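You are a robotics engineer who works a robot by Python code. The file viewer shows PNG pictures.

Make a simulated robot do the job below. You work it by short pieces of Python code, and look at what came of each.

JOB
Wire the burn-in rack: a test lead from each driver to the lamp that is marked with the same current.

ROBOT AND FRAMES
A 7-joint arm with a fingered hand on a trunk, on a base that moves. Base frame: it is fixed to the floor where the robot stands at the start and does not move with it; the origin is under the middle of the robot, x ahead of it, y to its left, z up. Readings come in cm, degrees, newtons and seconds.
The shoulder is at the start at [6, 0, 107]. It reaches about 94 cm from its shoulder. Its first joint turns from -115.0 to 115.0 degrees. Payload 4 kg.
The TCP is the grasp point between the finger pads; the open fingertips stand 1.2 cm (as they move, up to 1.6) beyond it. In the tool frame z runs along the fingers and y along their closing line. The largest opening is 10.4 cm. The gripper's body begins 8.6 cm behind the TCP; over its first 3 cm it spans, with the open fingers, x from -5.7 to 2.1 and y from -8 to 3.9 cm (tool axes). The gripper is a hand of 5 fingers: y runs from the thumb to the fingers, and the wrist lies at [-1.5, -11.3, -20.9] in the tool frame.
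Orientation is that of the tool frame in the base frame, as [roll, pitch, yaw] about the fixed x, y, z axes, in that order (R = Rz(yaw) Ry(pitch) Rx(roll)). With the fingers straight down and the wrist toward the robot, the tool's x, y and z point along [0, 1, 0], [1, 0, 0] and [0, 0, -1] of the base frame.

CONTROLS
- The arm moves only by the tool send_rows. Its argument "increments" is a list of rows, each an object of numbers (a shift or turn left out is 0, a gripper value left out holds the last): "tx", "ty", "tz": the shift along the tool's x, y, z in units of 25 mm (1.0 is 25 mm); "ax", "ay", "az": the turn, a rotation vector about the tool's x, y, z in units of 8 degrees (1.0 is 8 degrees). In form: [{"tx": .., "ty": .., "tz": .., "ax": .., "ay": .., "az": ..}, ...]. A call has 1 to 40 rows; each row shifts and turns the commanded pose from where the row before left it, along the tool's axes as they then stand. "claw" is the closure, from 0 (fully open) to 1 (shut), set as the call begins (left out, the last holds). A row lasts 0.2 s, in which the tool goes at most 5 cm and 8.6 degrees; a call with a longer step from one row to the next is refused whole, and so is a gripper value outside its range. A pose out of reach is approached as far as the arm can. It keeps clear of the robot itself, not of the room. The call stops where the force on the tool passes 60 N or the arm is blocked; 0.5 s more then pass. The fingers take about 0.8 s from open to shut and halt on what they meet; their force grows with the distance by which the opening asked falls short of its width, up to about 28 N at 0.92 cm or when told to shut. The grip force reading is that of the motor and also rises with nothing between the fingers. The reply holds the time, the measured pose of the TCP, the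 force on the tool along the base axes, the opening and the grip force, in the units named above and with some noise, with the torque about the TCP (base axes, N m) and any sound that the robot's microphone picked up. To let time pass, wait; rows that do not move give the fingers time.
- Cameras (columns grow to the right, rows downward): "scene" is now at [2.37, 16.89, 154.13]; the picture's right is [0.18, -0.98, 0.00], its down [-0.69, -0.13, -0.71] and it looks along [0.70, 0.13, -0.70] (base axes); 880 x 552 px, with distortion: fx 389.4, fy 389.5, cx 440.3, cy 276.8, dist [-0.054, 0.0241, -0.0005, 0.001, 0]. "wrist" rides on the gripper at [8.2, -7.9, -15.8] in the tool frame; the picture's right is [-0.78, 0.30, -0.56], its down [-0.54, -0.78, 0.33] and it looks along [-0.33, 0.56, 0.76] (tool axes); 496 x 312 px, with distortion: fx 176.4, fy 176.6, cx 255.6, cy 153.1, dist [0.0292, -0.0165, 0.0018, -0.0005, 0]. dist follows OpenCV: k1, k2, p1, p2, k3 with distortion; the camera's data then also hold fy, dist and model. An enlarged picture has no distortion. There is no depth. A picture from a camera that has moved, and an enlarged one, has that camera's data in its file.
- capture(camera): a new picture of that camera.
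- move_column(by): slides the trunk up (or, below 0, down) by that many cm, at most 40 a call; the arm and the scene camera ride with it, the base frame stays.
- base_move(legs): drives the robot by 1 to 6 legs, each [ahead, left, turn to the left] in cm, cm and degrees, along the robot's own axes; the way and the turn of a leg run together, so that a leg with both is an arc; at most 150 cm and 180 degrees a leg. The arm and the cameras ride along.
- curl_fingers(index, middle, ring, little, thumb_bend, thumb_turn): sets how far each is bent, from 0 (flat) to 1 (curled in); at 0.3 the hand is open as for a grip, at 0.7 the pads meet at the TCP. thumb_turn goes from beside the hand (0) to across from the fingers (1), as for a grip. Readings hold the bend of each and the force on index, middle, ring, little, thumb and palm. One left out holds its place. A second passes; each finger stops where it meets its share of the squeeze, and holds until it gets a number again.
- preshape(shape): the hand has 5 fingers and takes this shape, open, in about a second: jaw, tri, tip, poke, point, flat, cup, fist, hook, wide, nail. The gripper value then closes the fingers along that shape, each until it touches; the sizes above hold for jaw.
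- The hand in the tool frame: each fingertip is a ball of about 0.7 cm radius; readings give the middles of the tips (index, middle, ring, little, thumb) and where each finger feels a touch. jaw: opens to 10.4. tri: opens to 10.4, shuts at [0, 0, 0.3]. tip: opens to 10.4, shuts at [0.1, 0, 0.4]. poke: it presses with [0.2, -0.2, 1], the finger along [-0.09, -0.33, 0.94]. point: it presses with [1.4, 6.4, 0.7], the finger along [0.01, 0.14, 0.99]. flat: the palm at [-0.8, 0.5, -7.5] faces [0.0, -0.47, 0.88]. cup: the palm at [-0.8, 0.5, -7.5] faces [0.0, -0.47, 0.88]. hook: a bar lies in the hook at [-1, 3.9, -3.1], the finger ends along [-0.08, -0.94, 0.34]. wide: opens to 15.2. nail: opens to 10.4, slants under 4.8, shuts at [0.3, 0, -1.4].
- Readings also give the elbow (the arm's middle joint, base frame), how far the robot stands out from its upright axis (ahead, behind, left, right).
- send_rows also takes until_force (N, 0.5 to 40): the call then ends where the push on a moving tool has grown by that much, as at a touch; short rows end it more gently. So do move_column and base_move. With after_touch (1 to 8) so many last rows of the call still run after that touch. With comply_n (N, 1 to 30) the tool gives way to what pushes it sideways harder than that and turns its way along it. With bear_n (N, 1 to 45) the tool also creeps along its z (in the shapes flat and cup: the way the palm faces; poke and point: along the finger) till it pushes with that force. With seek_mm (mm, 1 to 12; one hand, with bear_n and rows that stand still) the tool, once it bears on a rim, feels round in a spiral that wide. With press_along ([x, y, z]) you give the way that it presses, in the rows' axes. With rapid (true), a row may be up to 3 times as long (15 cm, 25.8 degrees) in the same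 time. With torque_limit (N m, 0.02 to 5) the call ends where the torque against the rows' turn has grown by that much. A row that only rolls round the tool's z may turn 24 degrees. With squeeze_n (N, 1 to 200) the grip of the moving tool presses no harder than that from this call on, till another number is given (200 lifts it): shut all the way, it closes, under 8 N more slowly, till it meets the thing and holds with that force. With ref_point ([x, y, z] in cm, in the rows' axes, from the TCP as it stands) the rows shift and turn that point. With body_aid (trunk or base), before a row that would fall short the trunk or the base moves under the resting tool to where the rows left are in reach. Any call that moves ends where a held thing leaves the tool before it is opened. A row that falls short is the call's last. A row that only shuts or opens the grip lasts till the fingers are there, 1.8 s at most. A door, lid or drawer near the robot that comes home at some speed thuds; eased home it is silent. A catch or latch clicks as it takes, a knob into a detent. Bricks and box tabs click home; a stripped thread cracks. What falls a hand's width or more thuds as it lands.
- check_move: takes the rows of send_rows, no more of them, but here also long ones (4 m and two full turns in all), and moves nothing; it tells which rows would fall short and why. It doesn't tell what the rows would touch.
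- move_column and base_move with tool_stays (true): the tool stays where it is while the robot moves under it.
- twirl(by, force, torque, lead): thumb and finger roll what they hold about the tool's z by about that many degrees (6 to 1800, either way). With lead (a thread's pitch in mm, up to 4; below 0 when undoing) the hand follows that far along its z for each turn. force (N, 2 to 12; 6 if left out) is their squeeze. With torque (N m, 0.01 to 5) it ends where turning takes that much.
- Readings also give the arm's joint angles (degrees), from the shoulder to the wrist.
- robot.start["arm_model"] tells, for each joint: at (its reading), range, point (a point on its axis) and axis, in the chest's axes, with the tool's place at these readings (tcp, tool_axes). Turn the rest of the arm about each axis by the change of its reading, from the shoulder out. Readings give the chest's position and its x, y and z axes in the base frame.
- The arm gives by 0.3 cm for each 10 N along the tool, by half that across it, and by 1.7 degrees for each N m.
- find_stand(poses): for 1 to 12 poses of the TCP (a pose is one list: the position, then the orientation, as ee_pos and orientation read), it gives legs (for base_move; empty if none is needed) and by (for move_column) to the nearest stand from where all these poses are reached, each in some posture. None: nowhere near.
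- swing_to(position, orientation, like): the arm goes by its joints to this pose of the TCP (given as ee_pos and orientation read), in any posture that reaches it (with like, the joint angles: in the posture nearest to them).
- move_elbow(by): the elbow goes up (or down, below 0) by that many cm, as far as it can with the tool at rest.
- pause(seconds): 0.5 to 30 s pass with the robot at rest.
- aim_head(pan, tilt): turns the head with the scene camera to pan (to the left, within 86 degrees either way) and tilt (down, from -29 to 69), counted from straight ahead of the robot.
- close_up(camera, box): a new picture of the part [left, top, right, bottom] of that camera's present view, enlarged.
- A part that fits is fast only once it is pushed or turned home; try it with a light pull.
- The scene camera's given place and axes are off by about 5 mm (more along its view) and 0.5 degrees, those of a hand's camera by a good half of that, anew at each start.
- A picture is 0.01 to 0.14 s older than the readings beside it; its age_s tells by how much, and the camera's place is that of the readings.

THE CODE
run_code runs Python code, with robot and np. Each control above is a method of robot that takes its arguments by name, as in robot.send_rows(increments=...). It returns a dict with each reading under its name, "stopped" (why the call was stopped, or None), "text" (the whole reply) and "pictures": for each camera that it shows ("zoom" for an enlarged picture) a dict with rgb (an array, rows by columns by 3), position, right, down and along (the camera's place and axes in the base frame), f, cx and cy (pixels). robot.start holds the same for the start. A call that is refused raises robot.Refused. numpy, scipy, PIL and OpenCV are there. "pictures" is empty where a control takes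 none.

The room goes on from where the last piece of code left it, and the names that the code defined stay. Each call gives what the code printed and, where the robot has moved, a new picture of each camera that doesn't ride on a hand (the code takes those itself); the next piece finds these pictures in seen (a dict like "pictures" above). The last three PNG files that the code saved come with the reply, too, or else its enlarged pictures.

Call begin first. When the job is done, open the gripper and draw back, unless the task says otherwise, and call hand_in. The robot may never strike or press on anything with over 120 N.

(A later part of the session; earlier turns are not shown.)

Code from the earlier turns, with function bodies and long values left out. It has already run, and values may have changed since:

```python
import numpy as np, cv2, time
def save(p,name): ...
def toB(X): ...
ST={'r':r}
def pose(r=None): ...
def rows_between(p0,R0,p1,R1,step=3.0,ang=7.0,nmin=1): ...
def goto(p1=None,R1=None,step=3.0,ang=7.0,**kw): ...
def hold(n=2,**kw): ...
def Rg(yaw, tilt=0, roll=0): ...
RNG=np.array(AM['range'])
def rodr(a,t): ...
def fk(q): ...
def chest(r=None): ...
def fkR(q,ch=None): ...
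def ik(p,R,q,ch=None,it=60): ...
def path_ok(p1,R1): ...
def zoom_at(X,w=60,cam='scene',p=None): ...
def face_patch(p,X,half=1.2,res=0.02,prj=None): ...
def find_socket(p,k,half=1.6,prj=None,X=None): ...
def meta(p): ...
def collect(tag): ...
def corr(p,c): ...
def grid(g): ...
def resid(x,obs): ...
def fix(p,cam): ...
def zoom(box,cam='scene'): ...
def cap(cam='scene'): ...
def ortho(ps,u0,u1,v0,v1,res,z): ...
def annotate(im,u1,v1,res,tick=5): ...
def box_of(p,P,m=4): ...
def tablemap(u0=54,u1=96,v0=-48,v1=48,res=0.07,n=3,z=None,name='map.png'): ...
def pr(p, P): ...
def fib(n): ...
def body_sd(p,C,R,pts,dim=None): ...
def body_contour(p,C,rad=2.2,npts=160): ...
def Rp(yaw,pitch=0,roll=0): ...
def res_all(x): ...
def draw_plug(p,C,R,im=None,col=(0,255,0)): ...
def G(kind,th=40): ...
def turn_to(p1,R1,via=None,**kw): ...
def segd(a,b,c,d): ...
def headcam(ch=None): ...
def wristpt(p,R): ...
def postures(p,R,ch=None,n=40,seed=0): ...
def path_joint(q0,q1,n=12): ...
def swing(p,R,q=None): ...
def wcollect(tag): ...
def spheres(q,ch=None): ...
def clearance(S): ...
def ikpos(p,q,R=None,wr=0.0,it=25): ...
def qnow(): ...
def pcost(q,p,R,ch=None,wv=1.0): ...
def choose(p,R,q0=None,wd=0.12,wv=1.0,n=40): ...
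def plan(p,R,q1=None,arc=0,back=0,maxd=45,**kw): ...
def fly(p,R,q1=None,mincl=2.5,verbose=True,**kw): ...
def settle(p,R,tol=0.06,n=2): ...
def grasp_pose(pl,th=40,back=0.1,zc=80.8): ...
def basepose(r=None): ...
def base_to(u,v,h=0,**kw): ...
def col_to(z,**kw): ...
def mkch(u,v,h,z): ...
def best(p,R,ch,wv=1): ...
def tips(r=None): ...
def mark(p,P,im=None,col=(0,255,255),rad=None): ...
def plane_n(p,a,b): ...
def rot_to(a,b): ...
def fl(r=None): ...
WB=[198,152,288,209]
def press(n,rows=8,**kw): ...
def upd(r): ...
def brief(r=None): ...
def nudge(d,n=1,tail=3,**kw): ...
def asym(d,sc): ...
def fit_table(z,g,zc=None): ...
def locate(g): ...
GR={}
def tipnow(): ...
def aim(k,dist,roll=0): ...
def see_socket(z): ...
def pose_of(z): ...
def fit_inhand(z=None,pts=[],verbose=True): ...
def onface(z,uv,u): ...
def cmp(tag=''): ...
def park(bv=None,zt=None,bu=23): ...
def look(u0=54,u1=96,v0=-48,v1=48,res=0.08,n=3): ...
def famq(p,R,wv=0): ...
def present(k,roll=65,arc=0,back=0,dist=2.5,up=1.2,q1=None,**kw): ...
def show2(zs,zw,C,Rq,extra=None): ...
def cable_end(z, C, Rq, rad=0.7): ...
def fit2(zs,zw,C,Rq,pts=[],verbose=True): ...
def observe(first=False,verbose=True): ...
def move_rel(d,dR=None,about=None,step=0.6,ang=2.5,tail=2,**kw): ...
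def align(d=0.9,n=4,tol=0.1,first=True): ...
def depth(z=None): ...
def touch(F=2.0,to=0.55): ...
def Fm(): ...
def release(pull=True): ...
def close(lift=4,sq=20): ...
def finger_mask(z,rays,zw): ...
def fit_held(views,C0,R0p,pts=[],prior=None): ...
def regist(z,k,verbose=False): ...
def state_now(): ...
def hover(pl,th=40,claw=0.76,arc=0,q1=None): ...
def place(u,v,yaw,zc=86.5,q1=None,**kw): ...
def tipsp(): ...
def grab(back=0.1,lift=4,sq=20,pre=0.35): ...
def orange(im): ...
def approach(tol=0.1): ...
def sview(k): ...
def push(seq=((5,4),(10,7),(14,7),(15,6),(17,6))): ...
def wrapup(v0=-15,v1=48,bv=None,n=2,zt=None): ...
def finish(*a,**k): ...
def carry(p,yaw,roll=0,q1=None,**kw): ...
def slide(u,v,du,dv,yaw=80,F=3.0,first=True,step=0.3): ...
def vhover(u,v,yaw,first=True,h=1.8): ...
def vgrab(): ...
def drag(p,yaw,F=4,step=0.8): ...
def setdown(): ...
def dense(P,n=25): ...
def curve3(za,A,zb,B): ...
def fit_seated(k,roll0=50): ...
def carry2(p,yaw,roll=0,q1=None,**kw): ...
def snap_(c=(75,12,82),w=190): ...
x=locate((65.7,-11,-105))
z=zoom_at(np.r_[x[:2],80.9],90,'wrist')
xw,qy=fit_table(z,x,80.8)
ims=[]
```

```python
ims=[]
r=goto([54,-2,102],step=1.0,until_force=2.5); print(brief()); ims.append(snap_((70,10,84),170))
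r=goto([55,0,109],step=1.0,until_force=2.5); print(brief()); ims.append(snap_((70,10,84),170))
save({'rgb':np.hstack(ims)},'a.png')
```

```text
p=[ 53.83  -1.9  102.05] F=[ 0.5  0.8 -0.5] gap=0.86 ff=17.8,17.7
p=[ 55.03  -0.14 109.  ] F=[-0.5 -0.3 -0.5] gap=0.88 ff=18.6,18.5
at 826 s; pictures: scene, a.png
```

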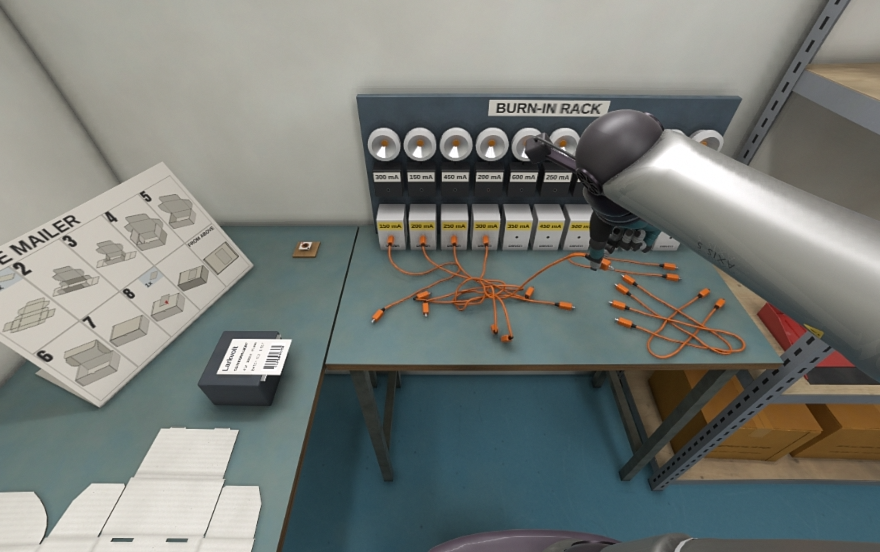

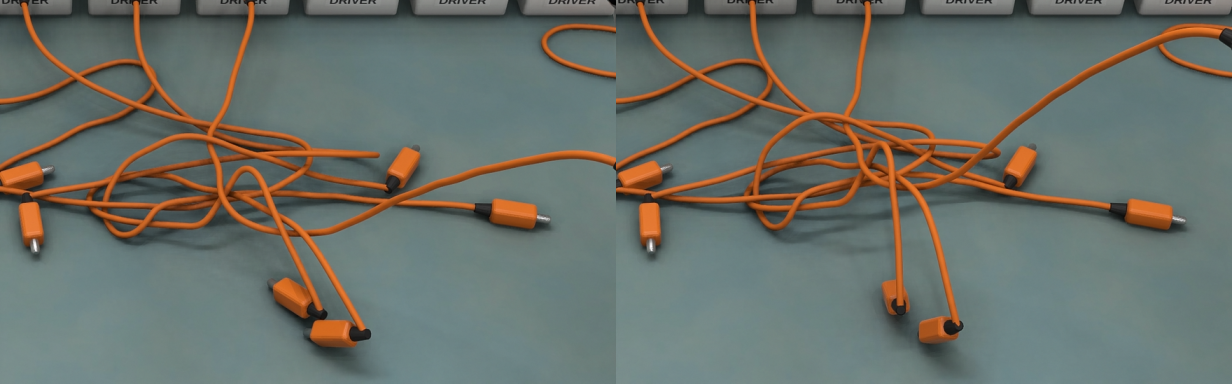

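```python
ims=[]
r=goto([56,-1,112],step=0.6,until_force=2.5); hold(4); print(brief()); ims.append(snap_((70,10,84),170))
r=goto([66,-9,106],step=1.0,until_force=2.5); print(brief()); ims.append(snap_((70,10,84),170))
r=goto([70,-11,94],step=1.0,until_force=2.5); print(brief(),qnow()); ims.append(snap_((70,10,84),170))
save({'rgb':np.hstack([i[:,60:560] for i in ims])},'a.png')
```

```text
p=[ 55.97  -1.02 112.14] F=[ 0.2  0.5 -0.6] gap=0.85 ff=18.9,18.7
p=[ 65.86  -8.92 105.74] F=[-0.9 -0.3  0. ] gap=0.85 ff=20.0,20.1
p=[ 70.07 -11.32  94.03] F=[0.3 0.4 0.1] gap=0.73 ff=17.5,17.4 [  60.6   46.6   70.9   91.1   97.9  -61.6 -104. ]
at 844 s; pictures: scene, a.png
```

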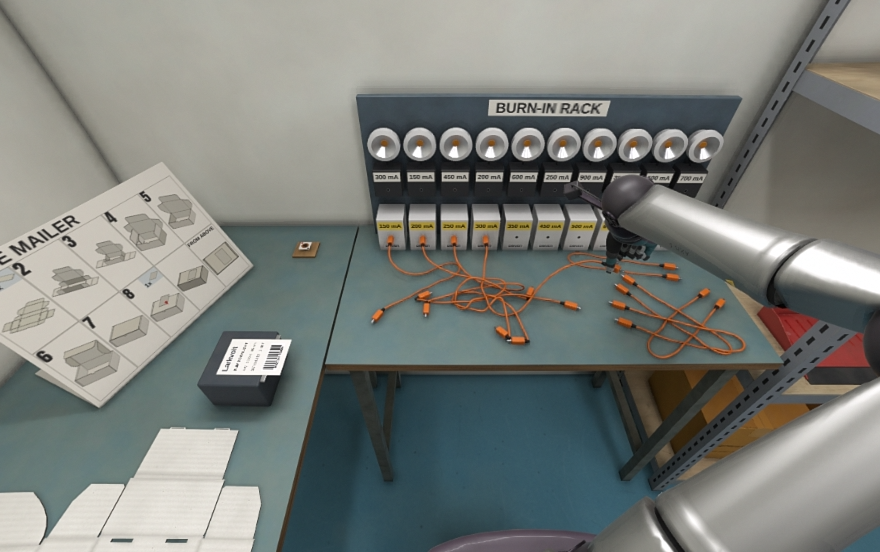

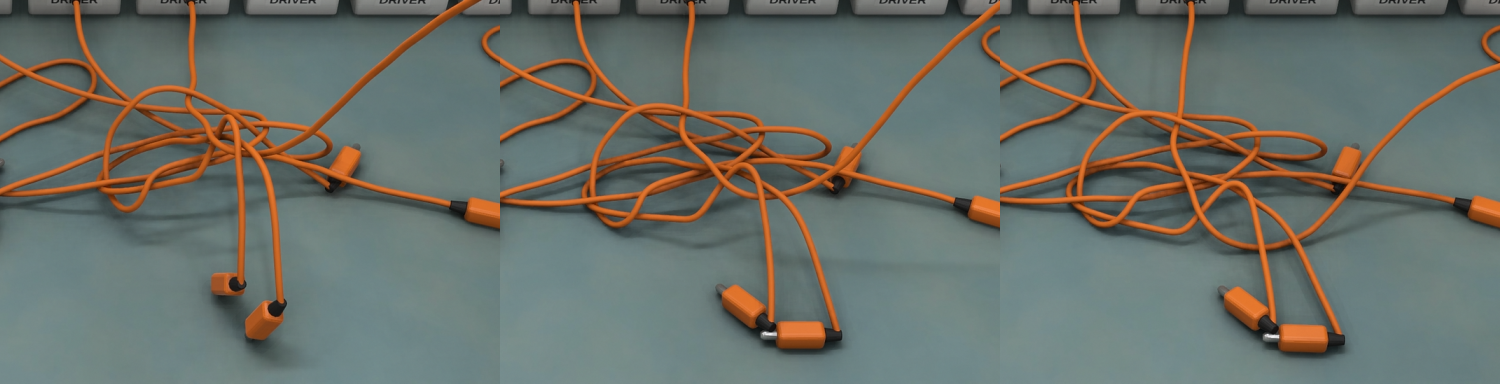

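```python
print(base_to(23,6,tool_stays=True),brief())
carry2([81,-6,87],95,q1=qnow()); setdown(); park(); look(54,94,-20,42,0.065,2)
```

```text
[23.23  6.12  0.15] p=[ 70.1  -11.34  94.17] F=[-0.5  0.4  0.1] gap=0.73 ff=17.5,17.6
fly 3 clear 5.7 low 85.7 [  71.   59.   78.  102.  100.  -40. -150.]
p=[81.04 -6.01 86.92] F=[0.2 0.2 0.3] gap=0.81 ff=18.6,18.6
down p=[80.85 -6.04 81.17] F=[0.4 0.2 0.5] gap=0.82 ff=19.2,19.0
at 870 s; pictures: scene, map.png
```

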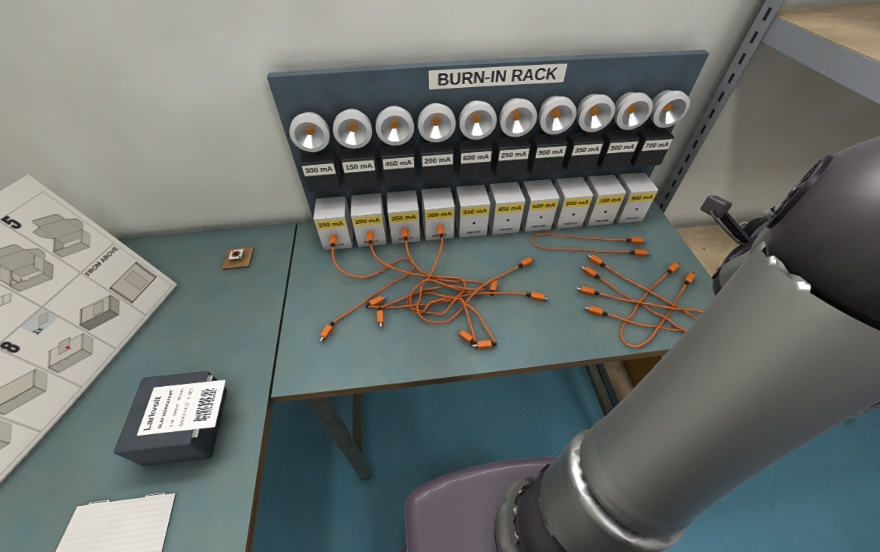

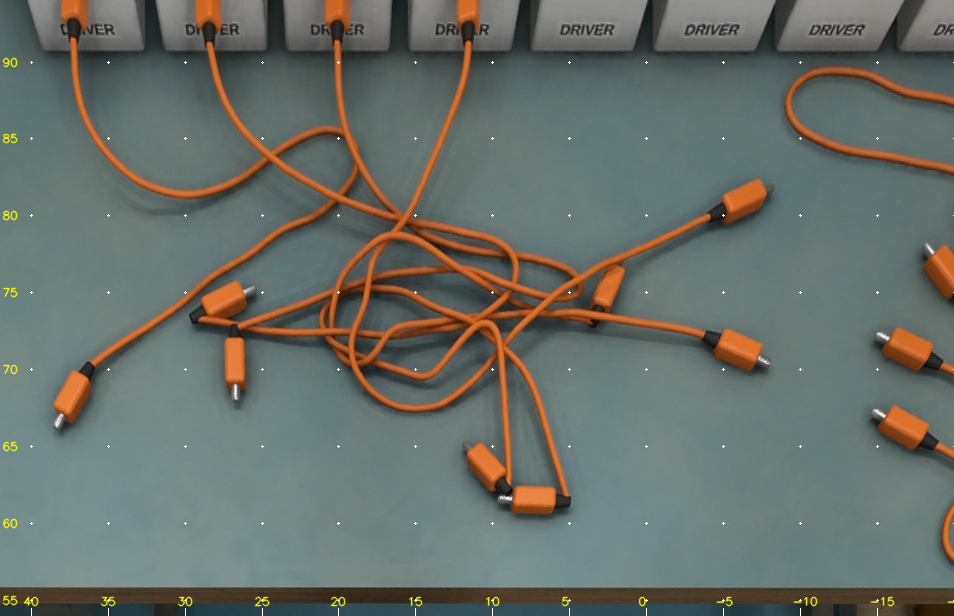

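```python
def vpick(g,tool=None,claw=0.8,shift=0.0):
    z=zoom_at(np.array([g[0],g[1],80.6]),70); x,qy=fit_table(z,g); print('locate',x,round(qy,2))
    if qy<0.6 or np.linalg.norm(x[:2]-g[:2])>0.8: x=np.array(g,float); print('using guess')
    ty=x[2] if tool is None else x[2]+180*np.round((tool-x[2])/180)
    c=x[:2]+shift*Rp(x[2])[:2,0]; hold(3,claw=claw); vhover(c[0],c[1],ty)
    z=zoom_at(np.r_[x[:2],80.9],90,'wrist'); xw,qw=fit_table(z,x,80.8); print('wrist',xw,round(qw,2))
    if qw>0.45 and np.linalg.norm((xw-x)[:2])<0.7: nudge(np.r_[(xw-x)[:2]/2,0],tail=1)
    vgrab(); nudge([0,0,2],n=3,tail=0)
print(base_to(12,6)); upd(robot.aim_head(pan=0,tilt=46))
vpick(np.array([61.5,7.3,90]),claw=0.81)
ims=[]
for pp in ([56,0,84],[51,-6,85]):
    r=goto(pp,step=0.8,until_force=3); hold(2); print(brief(),np.round(qnow())); ims.append(snap_((70,12,82),170))
save({'rgb':np.hstack(ims)},'a.png')
```

```text
[11.85  5.84 -0.15]
locate [61.45  7.34 87.73] 0.98
fly 4 clear 7.9 low 87.9 [  64.   36.   80.  122.   96.  -37. -110.]
wrist [61.3   7.37 88.37] 0.69
touch p=[61.52  7.09 81.31] F=[0.2 0.5 0.8] gap=1.83 ff=0.8,0.6
closed p=[61.52  7.08 81.3 ] F=[0.  0.  0.3] gap=0.69 ff=18.9,18.3
p=[55.85  0.1  84.13] F=[ 0.   0.5 -0.1] gap=0.69 ff=18.5,18.3 [  77.   33.   72.  133.   79.  -21. -102.]
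p=[51.07 -6.17 85.1 ] F=[ 0.8  0.4 -0.2] gap=0.67 ff=18.7,18.1 [ 101.   30.   79.  136.  100.  -12. -134.]
at 900 s; pictures: scene, a.png
```

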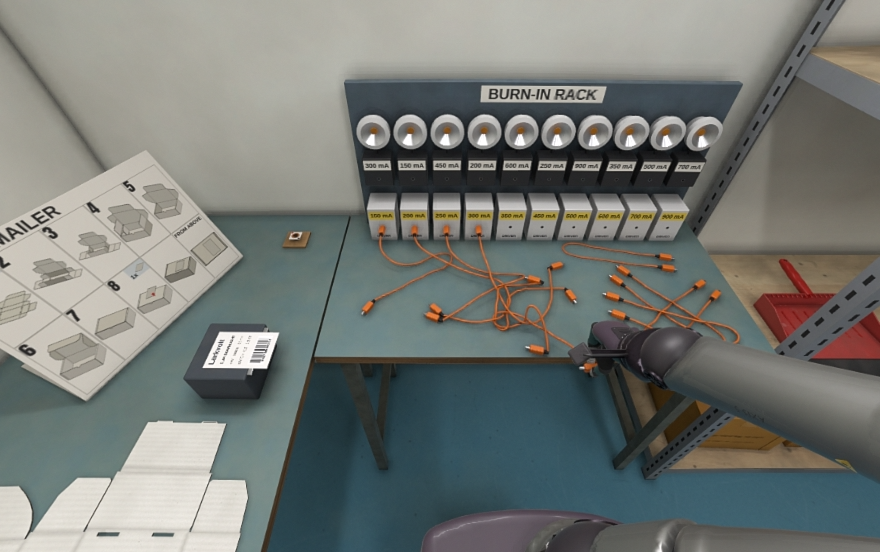

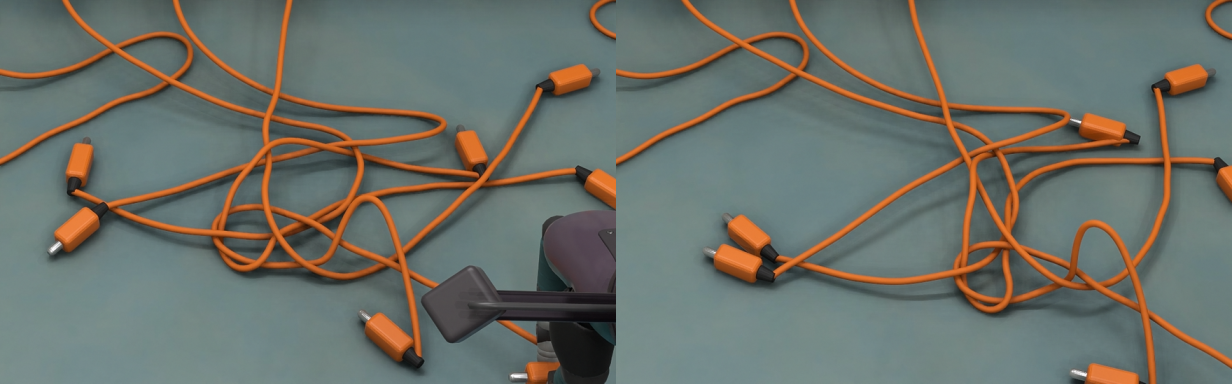

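```python
save(zoom_at(np.array([68,8,81.5]),100),'a.png')
```

```text
at 900 s; pictures: a.png
```

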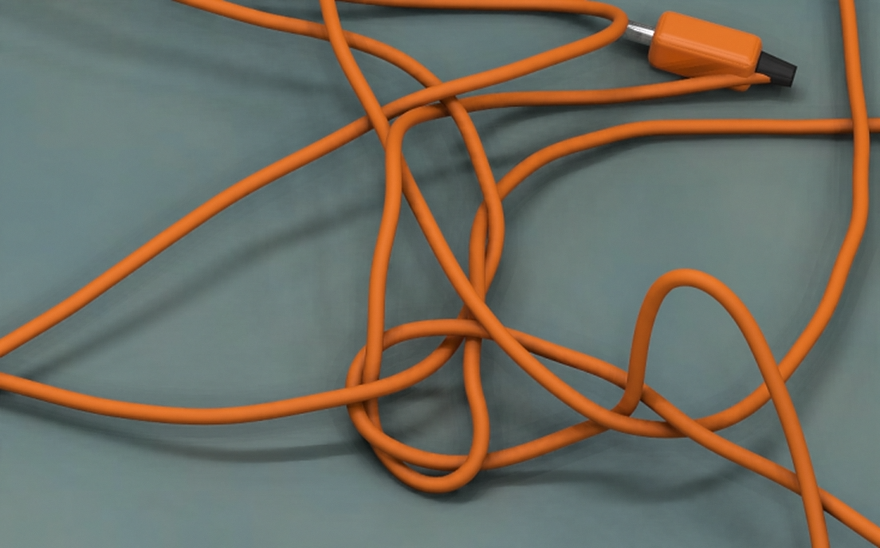

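```python
def pullto(p,yaw=None,F=3,step=0.8):
    R=None if yaw is None else Rg(yaw,GR['th'])
    r=goto(p,R,step=step,ang=3,until_force=F); hold(2); print(brief(),np.round(qnow())); return not r['stopped']
carry2([56,-8,94],70)
print(base_to(16,-6,tool_stays=True),brief()); upd(robot.aim_head(pan=0,tilt=46))
ims=[snap_((68,2,86),220)]
pullto([60,-17,102]); ims.append(snap_((68,2,86),220))
save({'rgb':np.hstack(ims)},'a.png')
```

```text
fly 3 clear 5.9 low 84.0 [  96.   54.  105.  124.   96.  -59. -120.]
p=[55.95 -8.05 93.99] F=[-0.3 -0.6 -0.6] gap=0.67 ff=18.3,18.2
[15.7  -6.02  0.15] p=[55.9 -8.1 94.2] F=[ 0.6  1.1 -1.2] gap=0.67 ff=18.3,18.1
p=[ 60.09 -17.09 101.87] F=[ 0.2  0.7 -0.3] gap=0.67 ff=18.3,18.1 [  96.   52.  117.  117.  106.  -70. -123.]
at 915 s; pictures: scene, a.png
```

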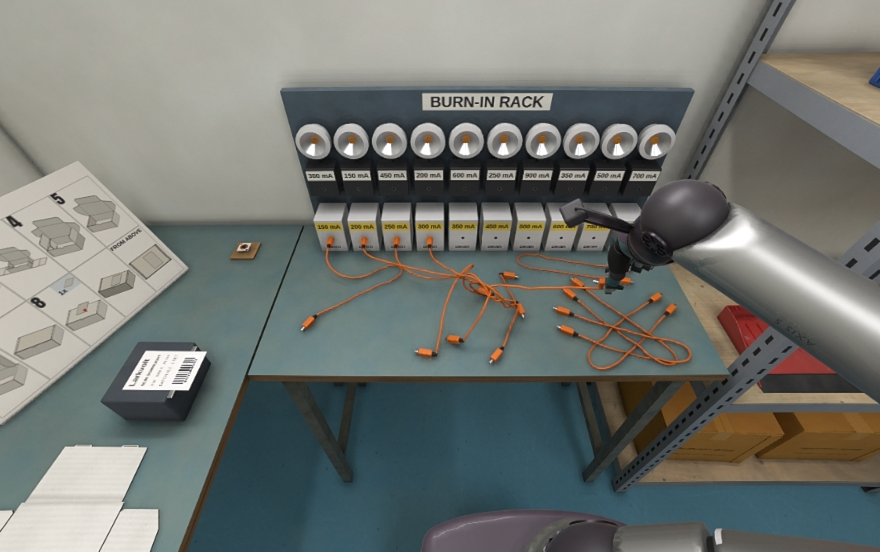

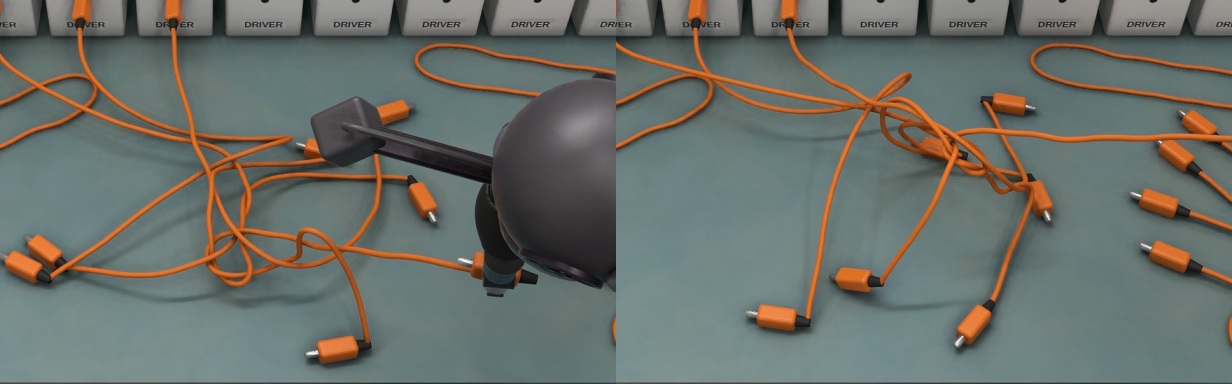

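```python
ims=[]
for pp in ([61,-23,104],[62,-29,106]):
    ok=pullto(pp,step=0.5); ims.append(snap_((68,-2,88),220))
    if not ok: break
print(clearance(spheres(qnow())).min())
save({'rgb':np.hstack(ims)},'a.png')
```

```text
p=[ 61.02 -23.09 103.98] F=[ 0.6  0.8 -1. ] gap=0.59 ff=20.1,20.0 [  97.   56.  116.  110.  106.  -72. -134.]
p=[ 62.1  -28.92 106.11] F=[ 0.6  0.9 -0.5] gap=0.58 ff=19.7,19.6 [  97.   58.  114.  101.  106.  -74. -144.]
13.992627648690629
at 925 s; pictures: scene, a.png
```

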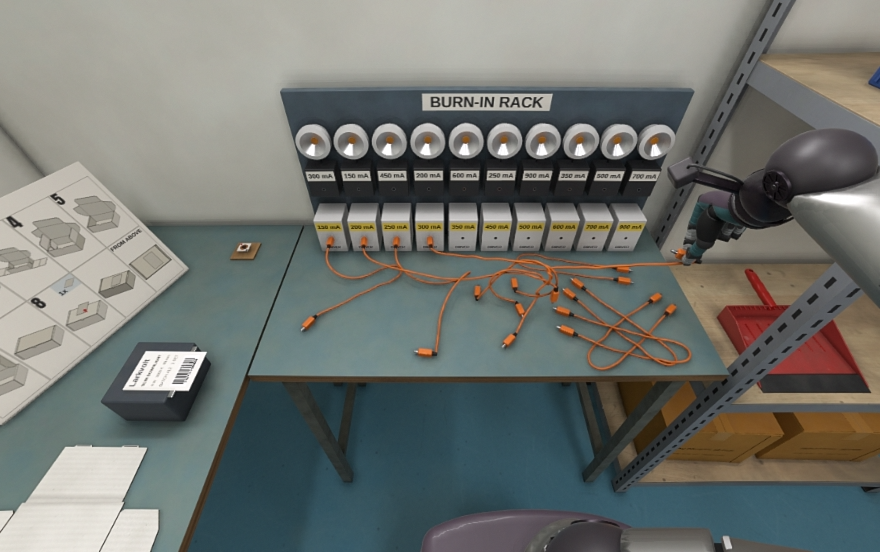

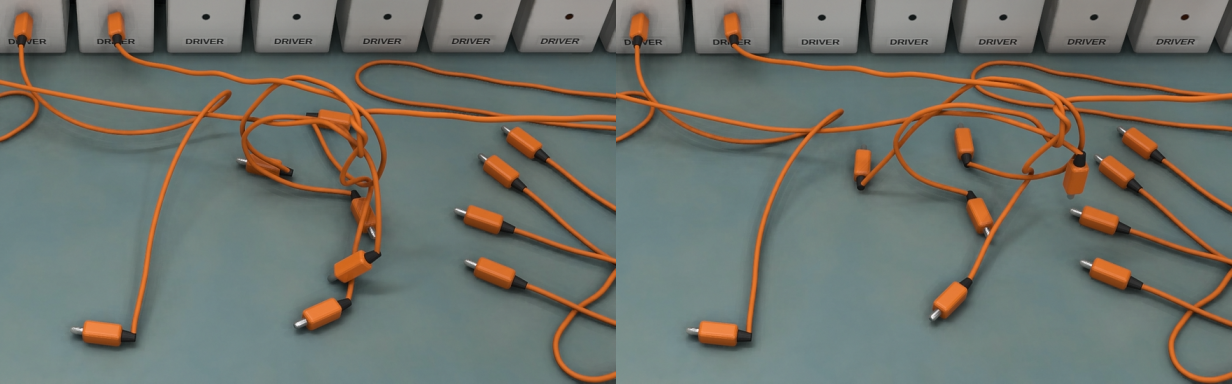

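```python
ims=[]
for pp in ([62,-33,107],[62,-37,108]):
    ok=pullto(pp,step=0.4); ims.append(snap_((68,-8,90),170))
    if not ok: break
print(clearance(spheres(qnow())).min())
save({'rgb':np.hstack(ims)},'a.png')
```

```text
p=[ 62.06 -33.06 106.9 ] F=[ 0.8  1.8 -1.2] gap=0.58 ff=21.0,20.5 [  98.   60.  114.   96.  106.  -75. -151.]
p=[ 61.9  -36.76 107.99] F=[ 0.9  2.9 -1.7] gap=0.57 ff=19.4,19.1 [  97.   61.  113.   90.  106.  -76. -157.]
6.24130644222528
at 933 s; pictures: scene, a.png
```

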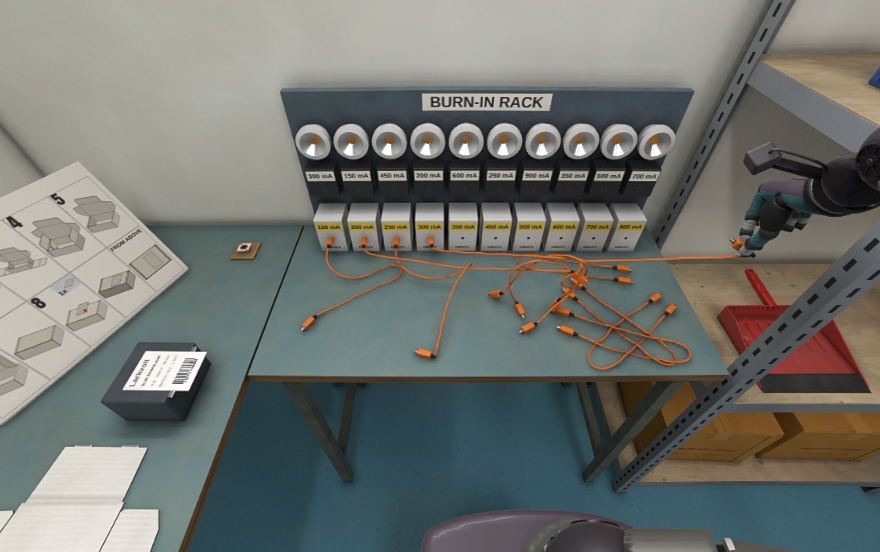

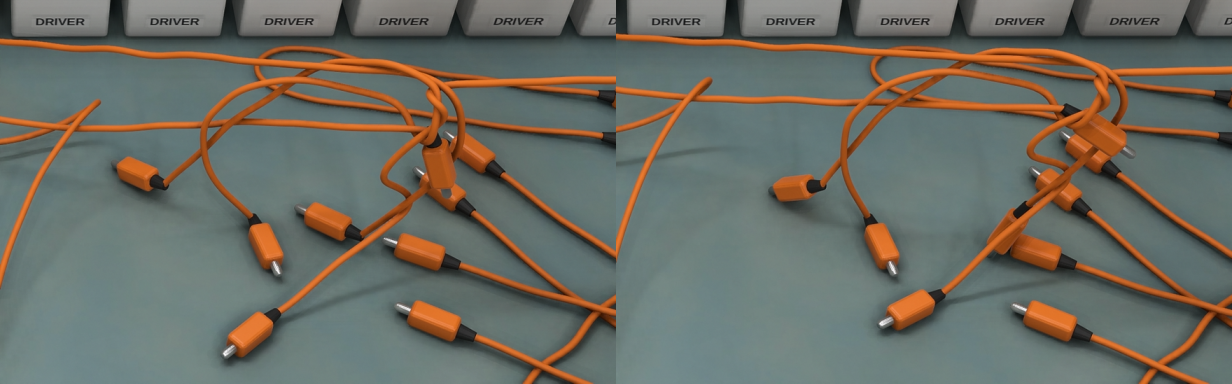

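```python
p=cap(); save(zoom([545,250,615,294]),'a.png')
```

```text
at 934 s; pictures: a.png
```

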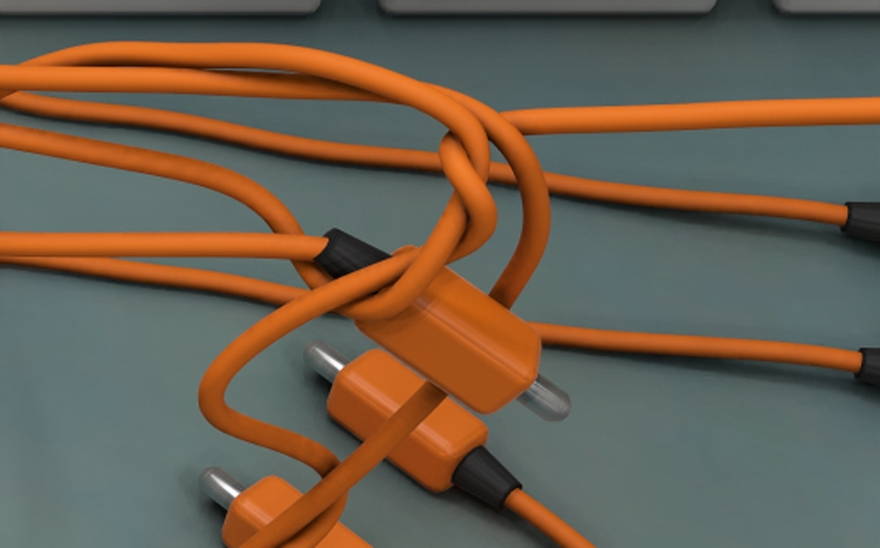

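```python
pullto([57,-37,96],step=0.6); ims=[snap_((66,-8,86),200)]
for i in range(5):
    nudge([-0.4,-0.7,0],n=3,tail=2); print(brief())
    if np.linalg.norm(Fm())<1.6 or np.linalg.norm(Fm())>6: break
print(clearance(spheres(qnow())).min()); ims.append(snap_((66,-8,86),200))
save({'rgb':np.hstack(ims)},'a.png')
```

```text
p=[ 57.05 -37.19  96.06] F=[ 0.8  1.5 -0.3] gap=0.54 ff=19.4,18.9 [ 108.   71.  108.  108.   98.  -66. -153.]
p=[ 56.72 -37.75  95.95] F=[ 1.1  1.6 -0.6] gap=0.6 ff=20.6,20.1
p=[ 56.26 -38.35  96.02] F=[ 2.1  2.9 -0.6] gap=0.6 ff=20.9,20.0
p=[ 55.91 -39.12  95.95] F=[ 2.   3.7 -0.9] gap=0.6 ff=21.1,19.9
p=[ 55.68 -39.79  96.1 ] F=[ 2.9  4.6 -1.1] gap=0.6 ff=21.1,20.0
p=[ 55.06 -40.4   95.93] F=[ 2.5  3.8 -1.1] gap=0.6 ff=21.3,20.1
2.613626917229297
at 946 s; pictures: scene, a.png
```

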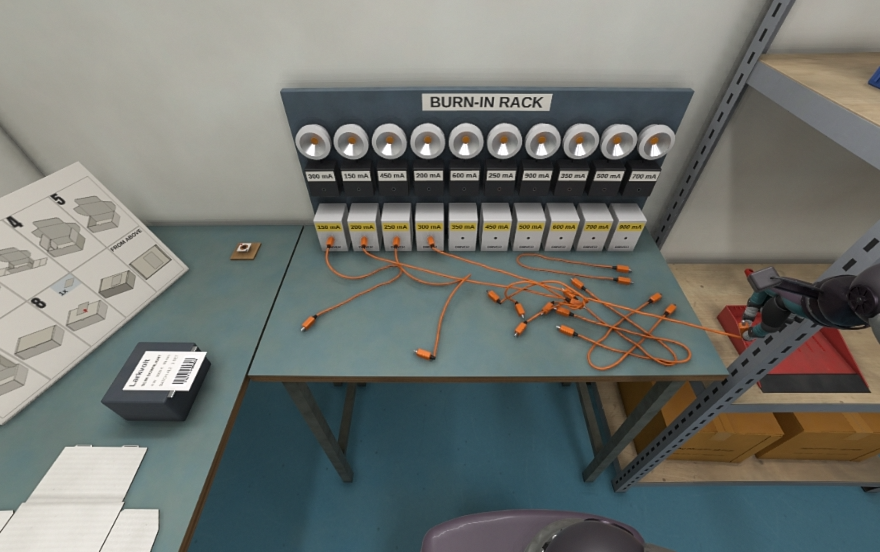

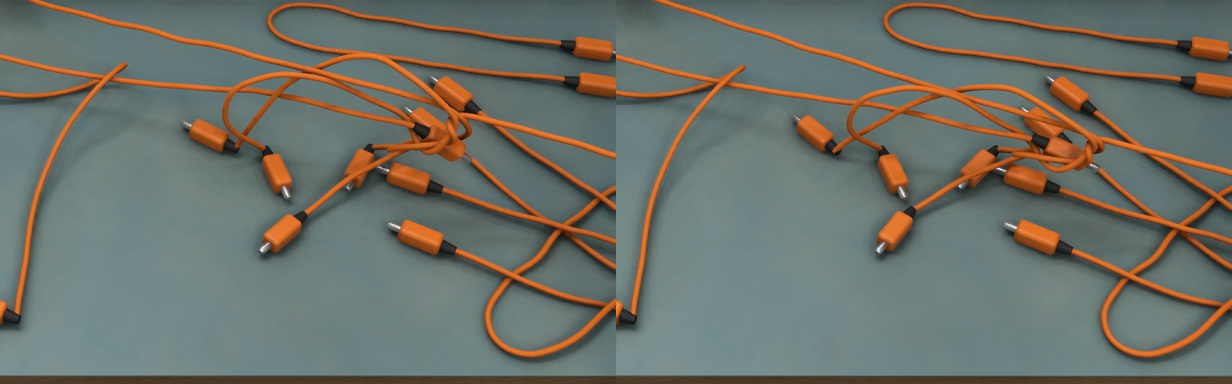

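```python
for i in range(6):
    nudge([-1.3,0.1,0.3],n=3,tail=2); print(brief())
    if np.linalg.norm(Fm())<1.6 or np.linalg.norm(Fm())>6.5: break
print(clearance(spheres(qnow())).min(),qnow()); save({'rgb':snap_((66,-8,86),170)},'a.png')
```

```text
p=[ 53.7  -40.28  96.25] F=[ 2.   3.6 -1. ] gap=0.6 ff=21.1,20.0
p=[ 52.44 -40.19  96.67] F=[ 2.2  3.4 -0.9] gap=0.6 ff=21.1,20.1
p=[ 51.15 -40.15  97.01] F=[ 2.3  3.8 -1.1] gap=0.6 ff=21.0,19.8
p=[ 49.81 -40.15  97.1 ] F=[ 2.7  3.5 -1.5] gap=0.54 ff=20.1,18.9
p=[ 48.61 -40.05  97.44] F=[ 2.3  3.3 -0.9] gap=0.55 ff=20.2,18.3
p=[ 47.24 -39.94  97.88] F=[ 1.1  1.  -0.8] gap=0.55 ff=20.4,19.6
6.7031145694451375 [ 113.5   88.5  129.7  108.7   94.   -91.7 -163.1]
at 955 s; pictures: scene, a.png
```

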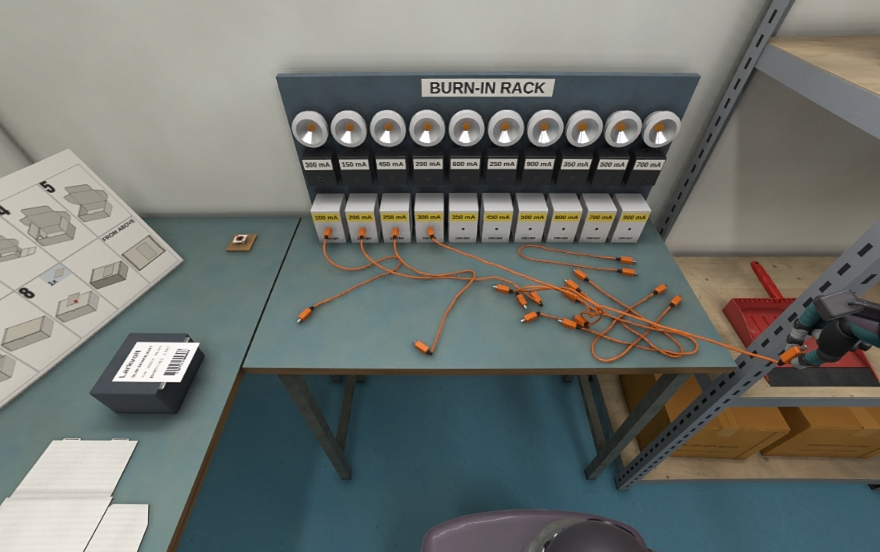

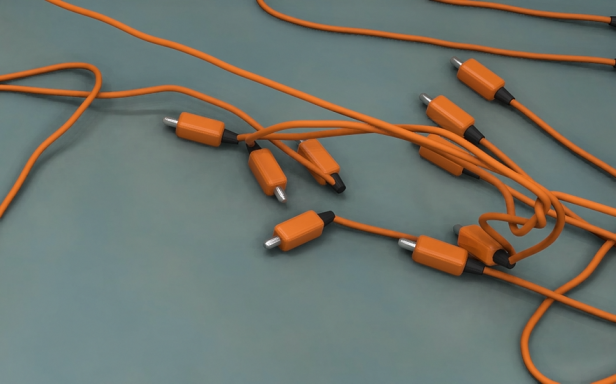

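```python
save(zoom([550,285,630,335]),'a.png'); print(ST['r']['chest position'],basepose())
```

```text
[16.98, 1.29, 96.94] [15.7  -6.01  0.15]
at 956 s; pictures: a.png
```

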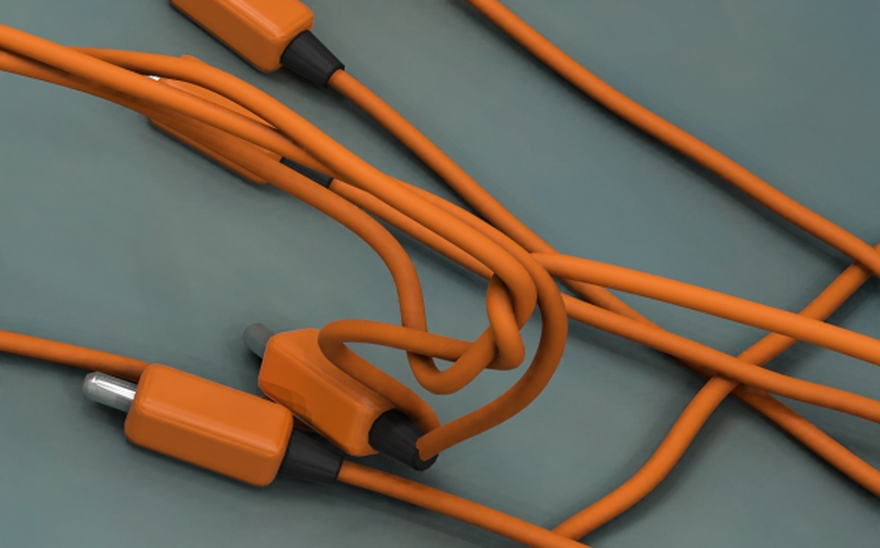

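```python
ims=[]
r=upd(robot.move_column(by=6,until_force=3)); hold(2); print(brief()); ims.append(snap_((64,-14,86),170))
r=upd(robot.base_move(legs=[[-1.5,-4,0]],until_force=3)); hold(2); print(brief(),clearance(spheres(qnow())).min()); ims.append(snap_((64,-14,86),170))
save({'rgb':np.hstack(ims)},'a.png')
```

```text
p=[ 47.23 -40.02 103.84] F=[ 1.   1.3 -0.6] gap=0.58 ff=20.8,19.9
p=[ 46.46 -42.54 103.85] F=[ 1.   1.8 -0.8] gap=0.5 ff=20.4,19.5 6.0850378263728935
at 964 s; pictures: scene, a.png
```

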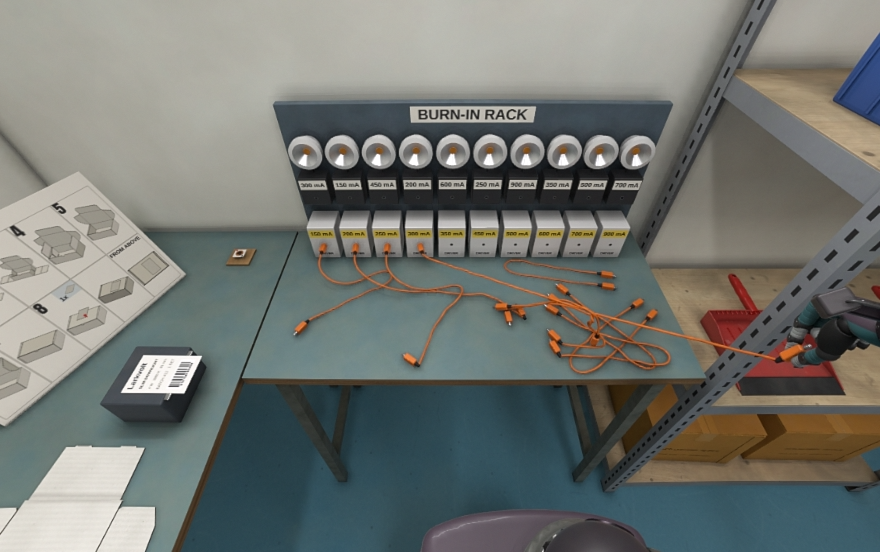

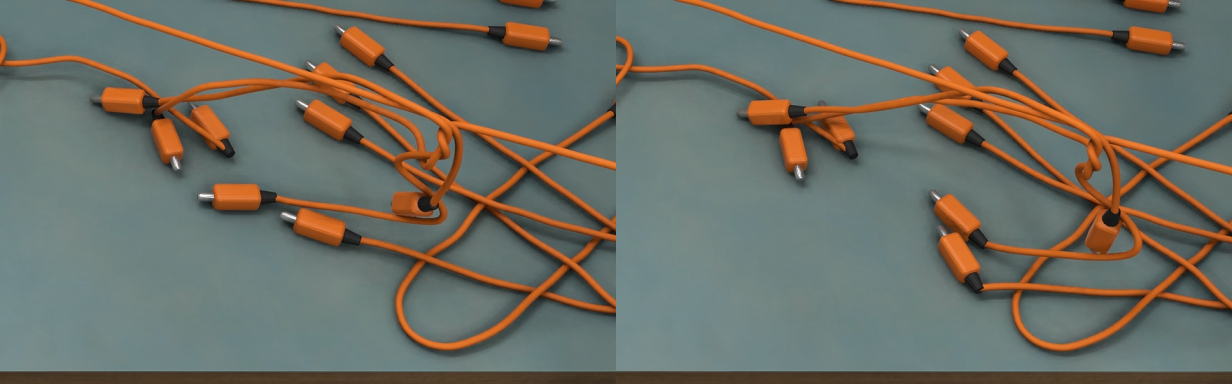

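```python
ims=[]
for i in range(4):
    r=upd(robot.base_move(legs=[[-1.2,-1.6,0]],until_force=3)); hold(2); print(brief(),clearance(spheres(qnow())).min())
    if np.linalg.norm(Fm())<1.2 or np.linalg.norm(Fm())>5: break
save(zoom([530,280,680,374]),'a.png'); save(zoom(WB,'wrist'),'w.png')
```

```text
p=[ 45.54 -44.07 103.74] F=[ 2.   2.6 -1.7] gap=0.49 ff=20.1,19.1 6.1556295026558265
p=[ 44.27 -45.72 103.84] F=[ 0.1  0.3 -0.5] gap=0.49 ff=19.7,19.5 6.9955051499039325
at 969 s; pictures: scene, a.png, w.png
```

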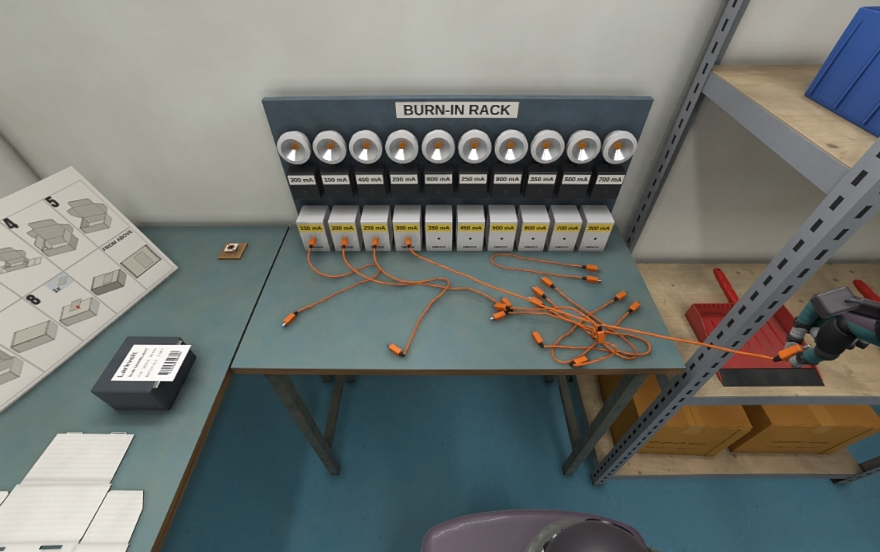

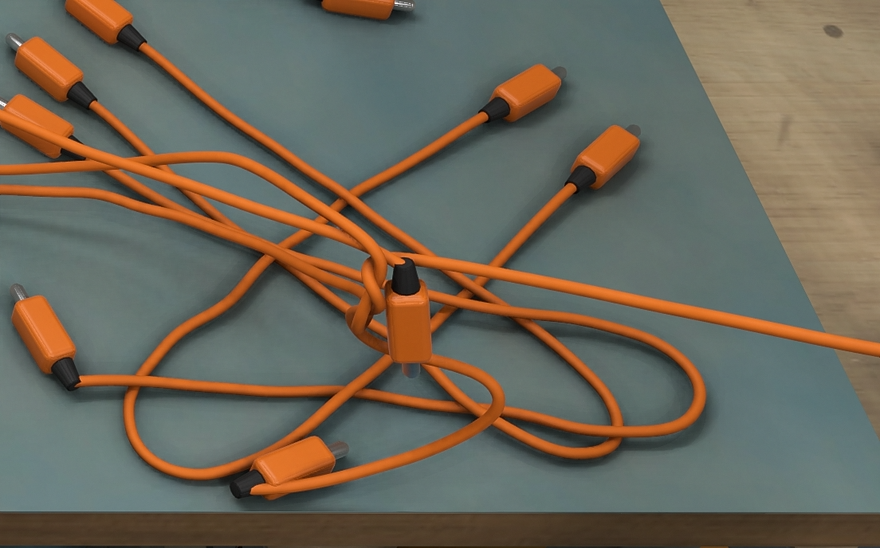

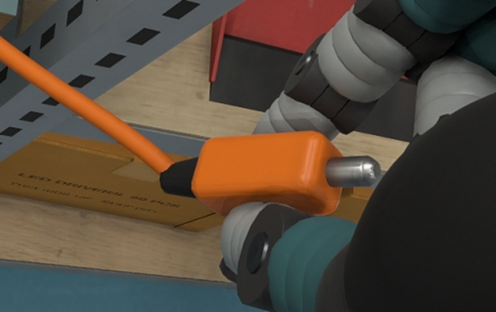

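```python
for i in range(2):
    r=upd(robot.base_move(legs=[[-0.3,-2.0,0]],until_force=3)); hold(2); print(brief(),clearance(spheres(qnow())).min())
    if np.linalg.norm(Fm())>4: break
save(zoom([490,270,670,383]),'a.png')
```

```text
p=[ 44.03 -47.59 103.84] F=[ 0.5  0.7 -0.6] gap=0.49 ff=19.8,19.3 7.094462119563474
HEARD 973.0 thud
p=[ 43.71 -49.65 103.85] F=[ 0.1 -0.3  0.2] gap=0.49 ff=19.5,19.4 7.371214732777318
at 974 s; pictures: scene, a.png
```

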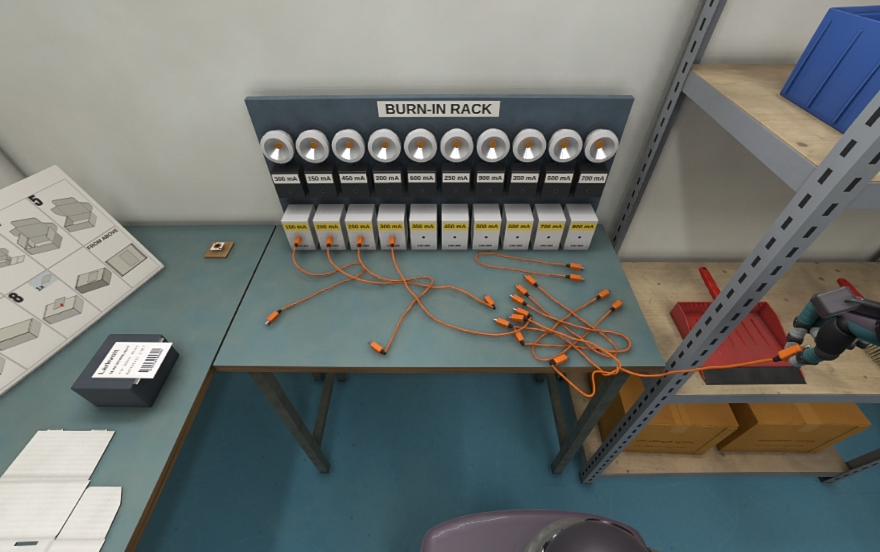

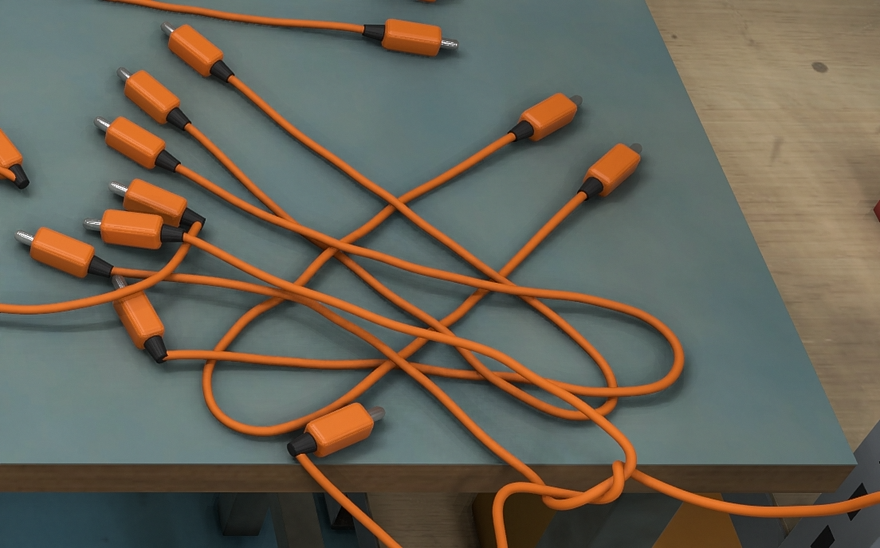

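```python
print(basepose(),qnow())
ims=[]
carry2([46,-40,111],70); carry2([54,-27,116],70); ims.append(snap_((64,-14,88),260))
carry2([63,-10,116],70); ims.append(snap_((64,-14,88),260))
save({'rgb':np.hstack(ims)},'a.png')
```

```text
[ 11.93 -15.77   0.05] [ 111.9   89.5  131.2  108.8   92.8  -93.6 -162.5]
fly 15 clear 6.4 low 93.5 [  74.  -13.   18.  110. -150.  -54.  133.]
p=[ 46.05 -39.95 110.93] F=[ 0.5 -0.2 -0.4] gap=0.58 ff=19.2,19.2
fly 14 clear 7.7 low 98.8 [  94.   52.  132.  104.  111.  -88. -130.]
p=[ 54.05 -27.04 115.93] F=[-0.8 -0.4 -0.5] gap=0.57 ff=20.0,19.9
fly 2 clear 17.2 low 102.2 [  59.   34.  108.   92.  114.  -83. -114.]
p=[ 63.    -9.98 115.97] F=[ 0.6 -0.5 -0.4] gap=0.57 ff=19.7,19.7
at 1015 s; pictures: scene, a.png
```

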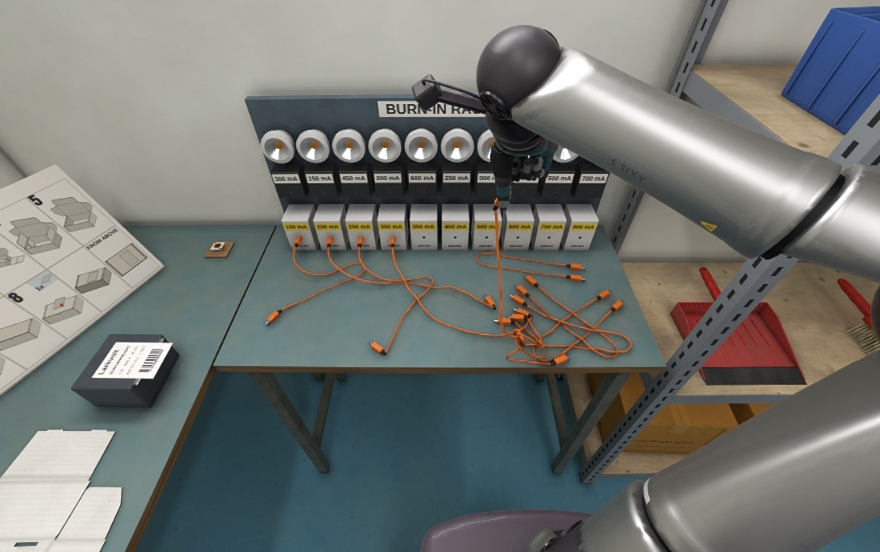

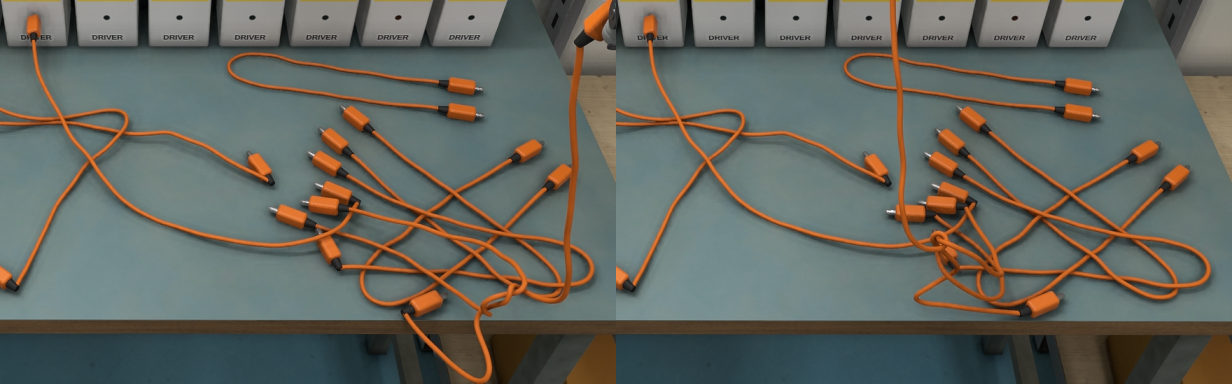

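```python
def carry2(p,yaw,roll=0,q1=None,**kw):
    R=Rg(yaw,GR['th'],roll); p=np.array(p,float)
    if q1 is None:
        q,e=ik(p,R,qnow()); q1=q if e<1e-3 and np.minimum(q-RNG[:,0],RNG[:,1]-q).min()>6 else famq(p,R)
    fly(p,R,q1,maxd=20,**kw); print(brief())
carry2([62,-17,118],70)
ims=[]
for dz in (10,8):
    r=upd(robot.move_column(by=dz,until_force=3)); hold(3); print(brief()); ims.append(snap_((64,-14,90),190))
save({'rgb':np.hstack(ims)},'a.png')
```

```text
fly 1 clear 22.3 low 103.9 [  71.   40.  117.   92.  112.  -86. -122.]
p=[ 62.04 -17.01 118.01] F=[-0.3 -0.3  0.1] gap=0.56 ff=19.6,19.6
p=[ 61.93 -17.02 127.94] F=[-0.2 -0.  -0.6] gap=0.55 ff=19.1,19.2
p=[ 62.1  -17.08 136.06] F=[-0.1 -0.2 -0.6] gap=0.55 ff=19.2,19.1
at 1030 s; pictures: scene, a.png
```

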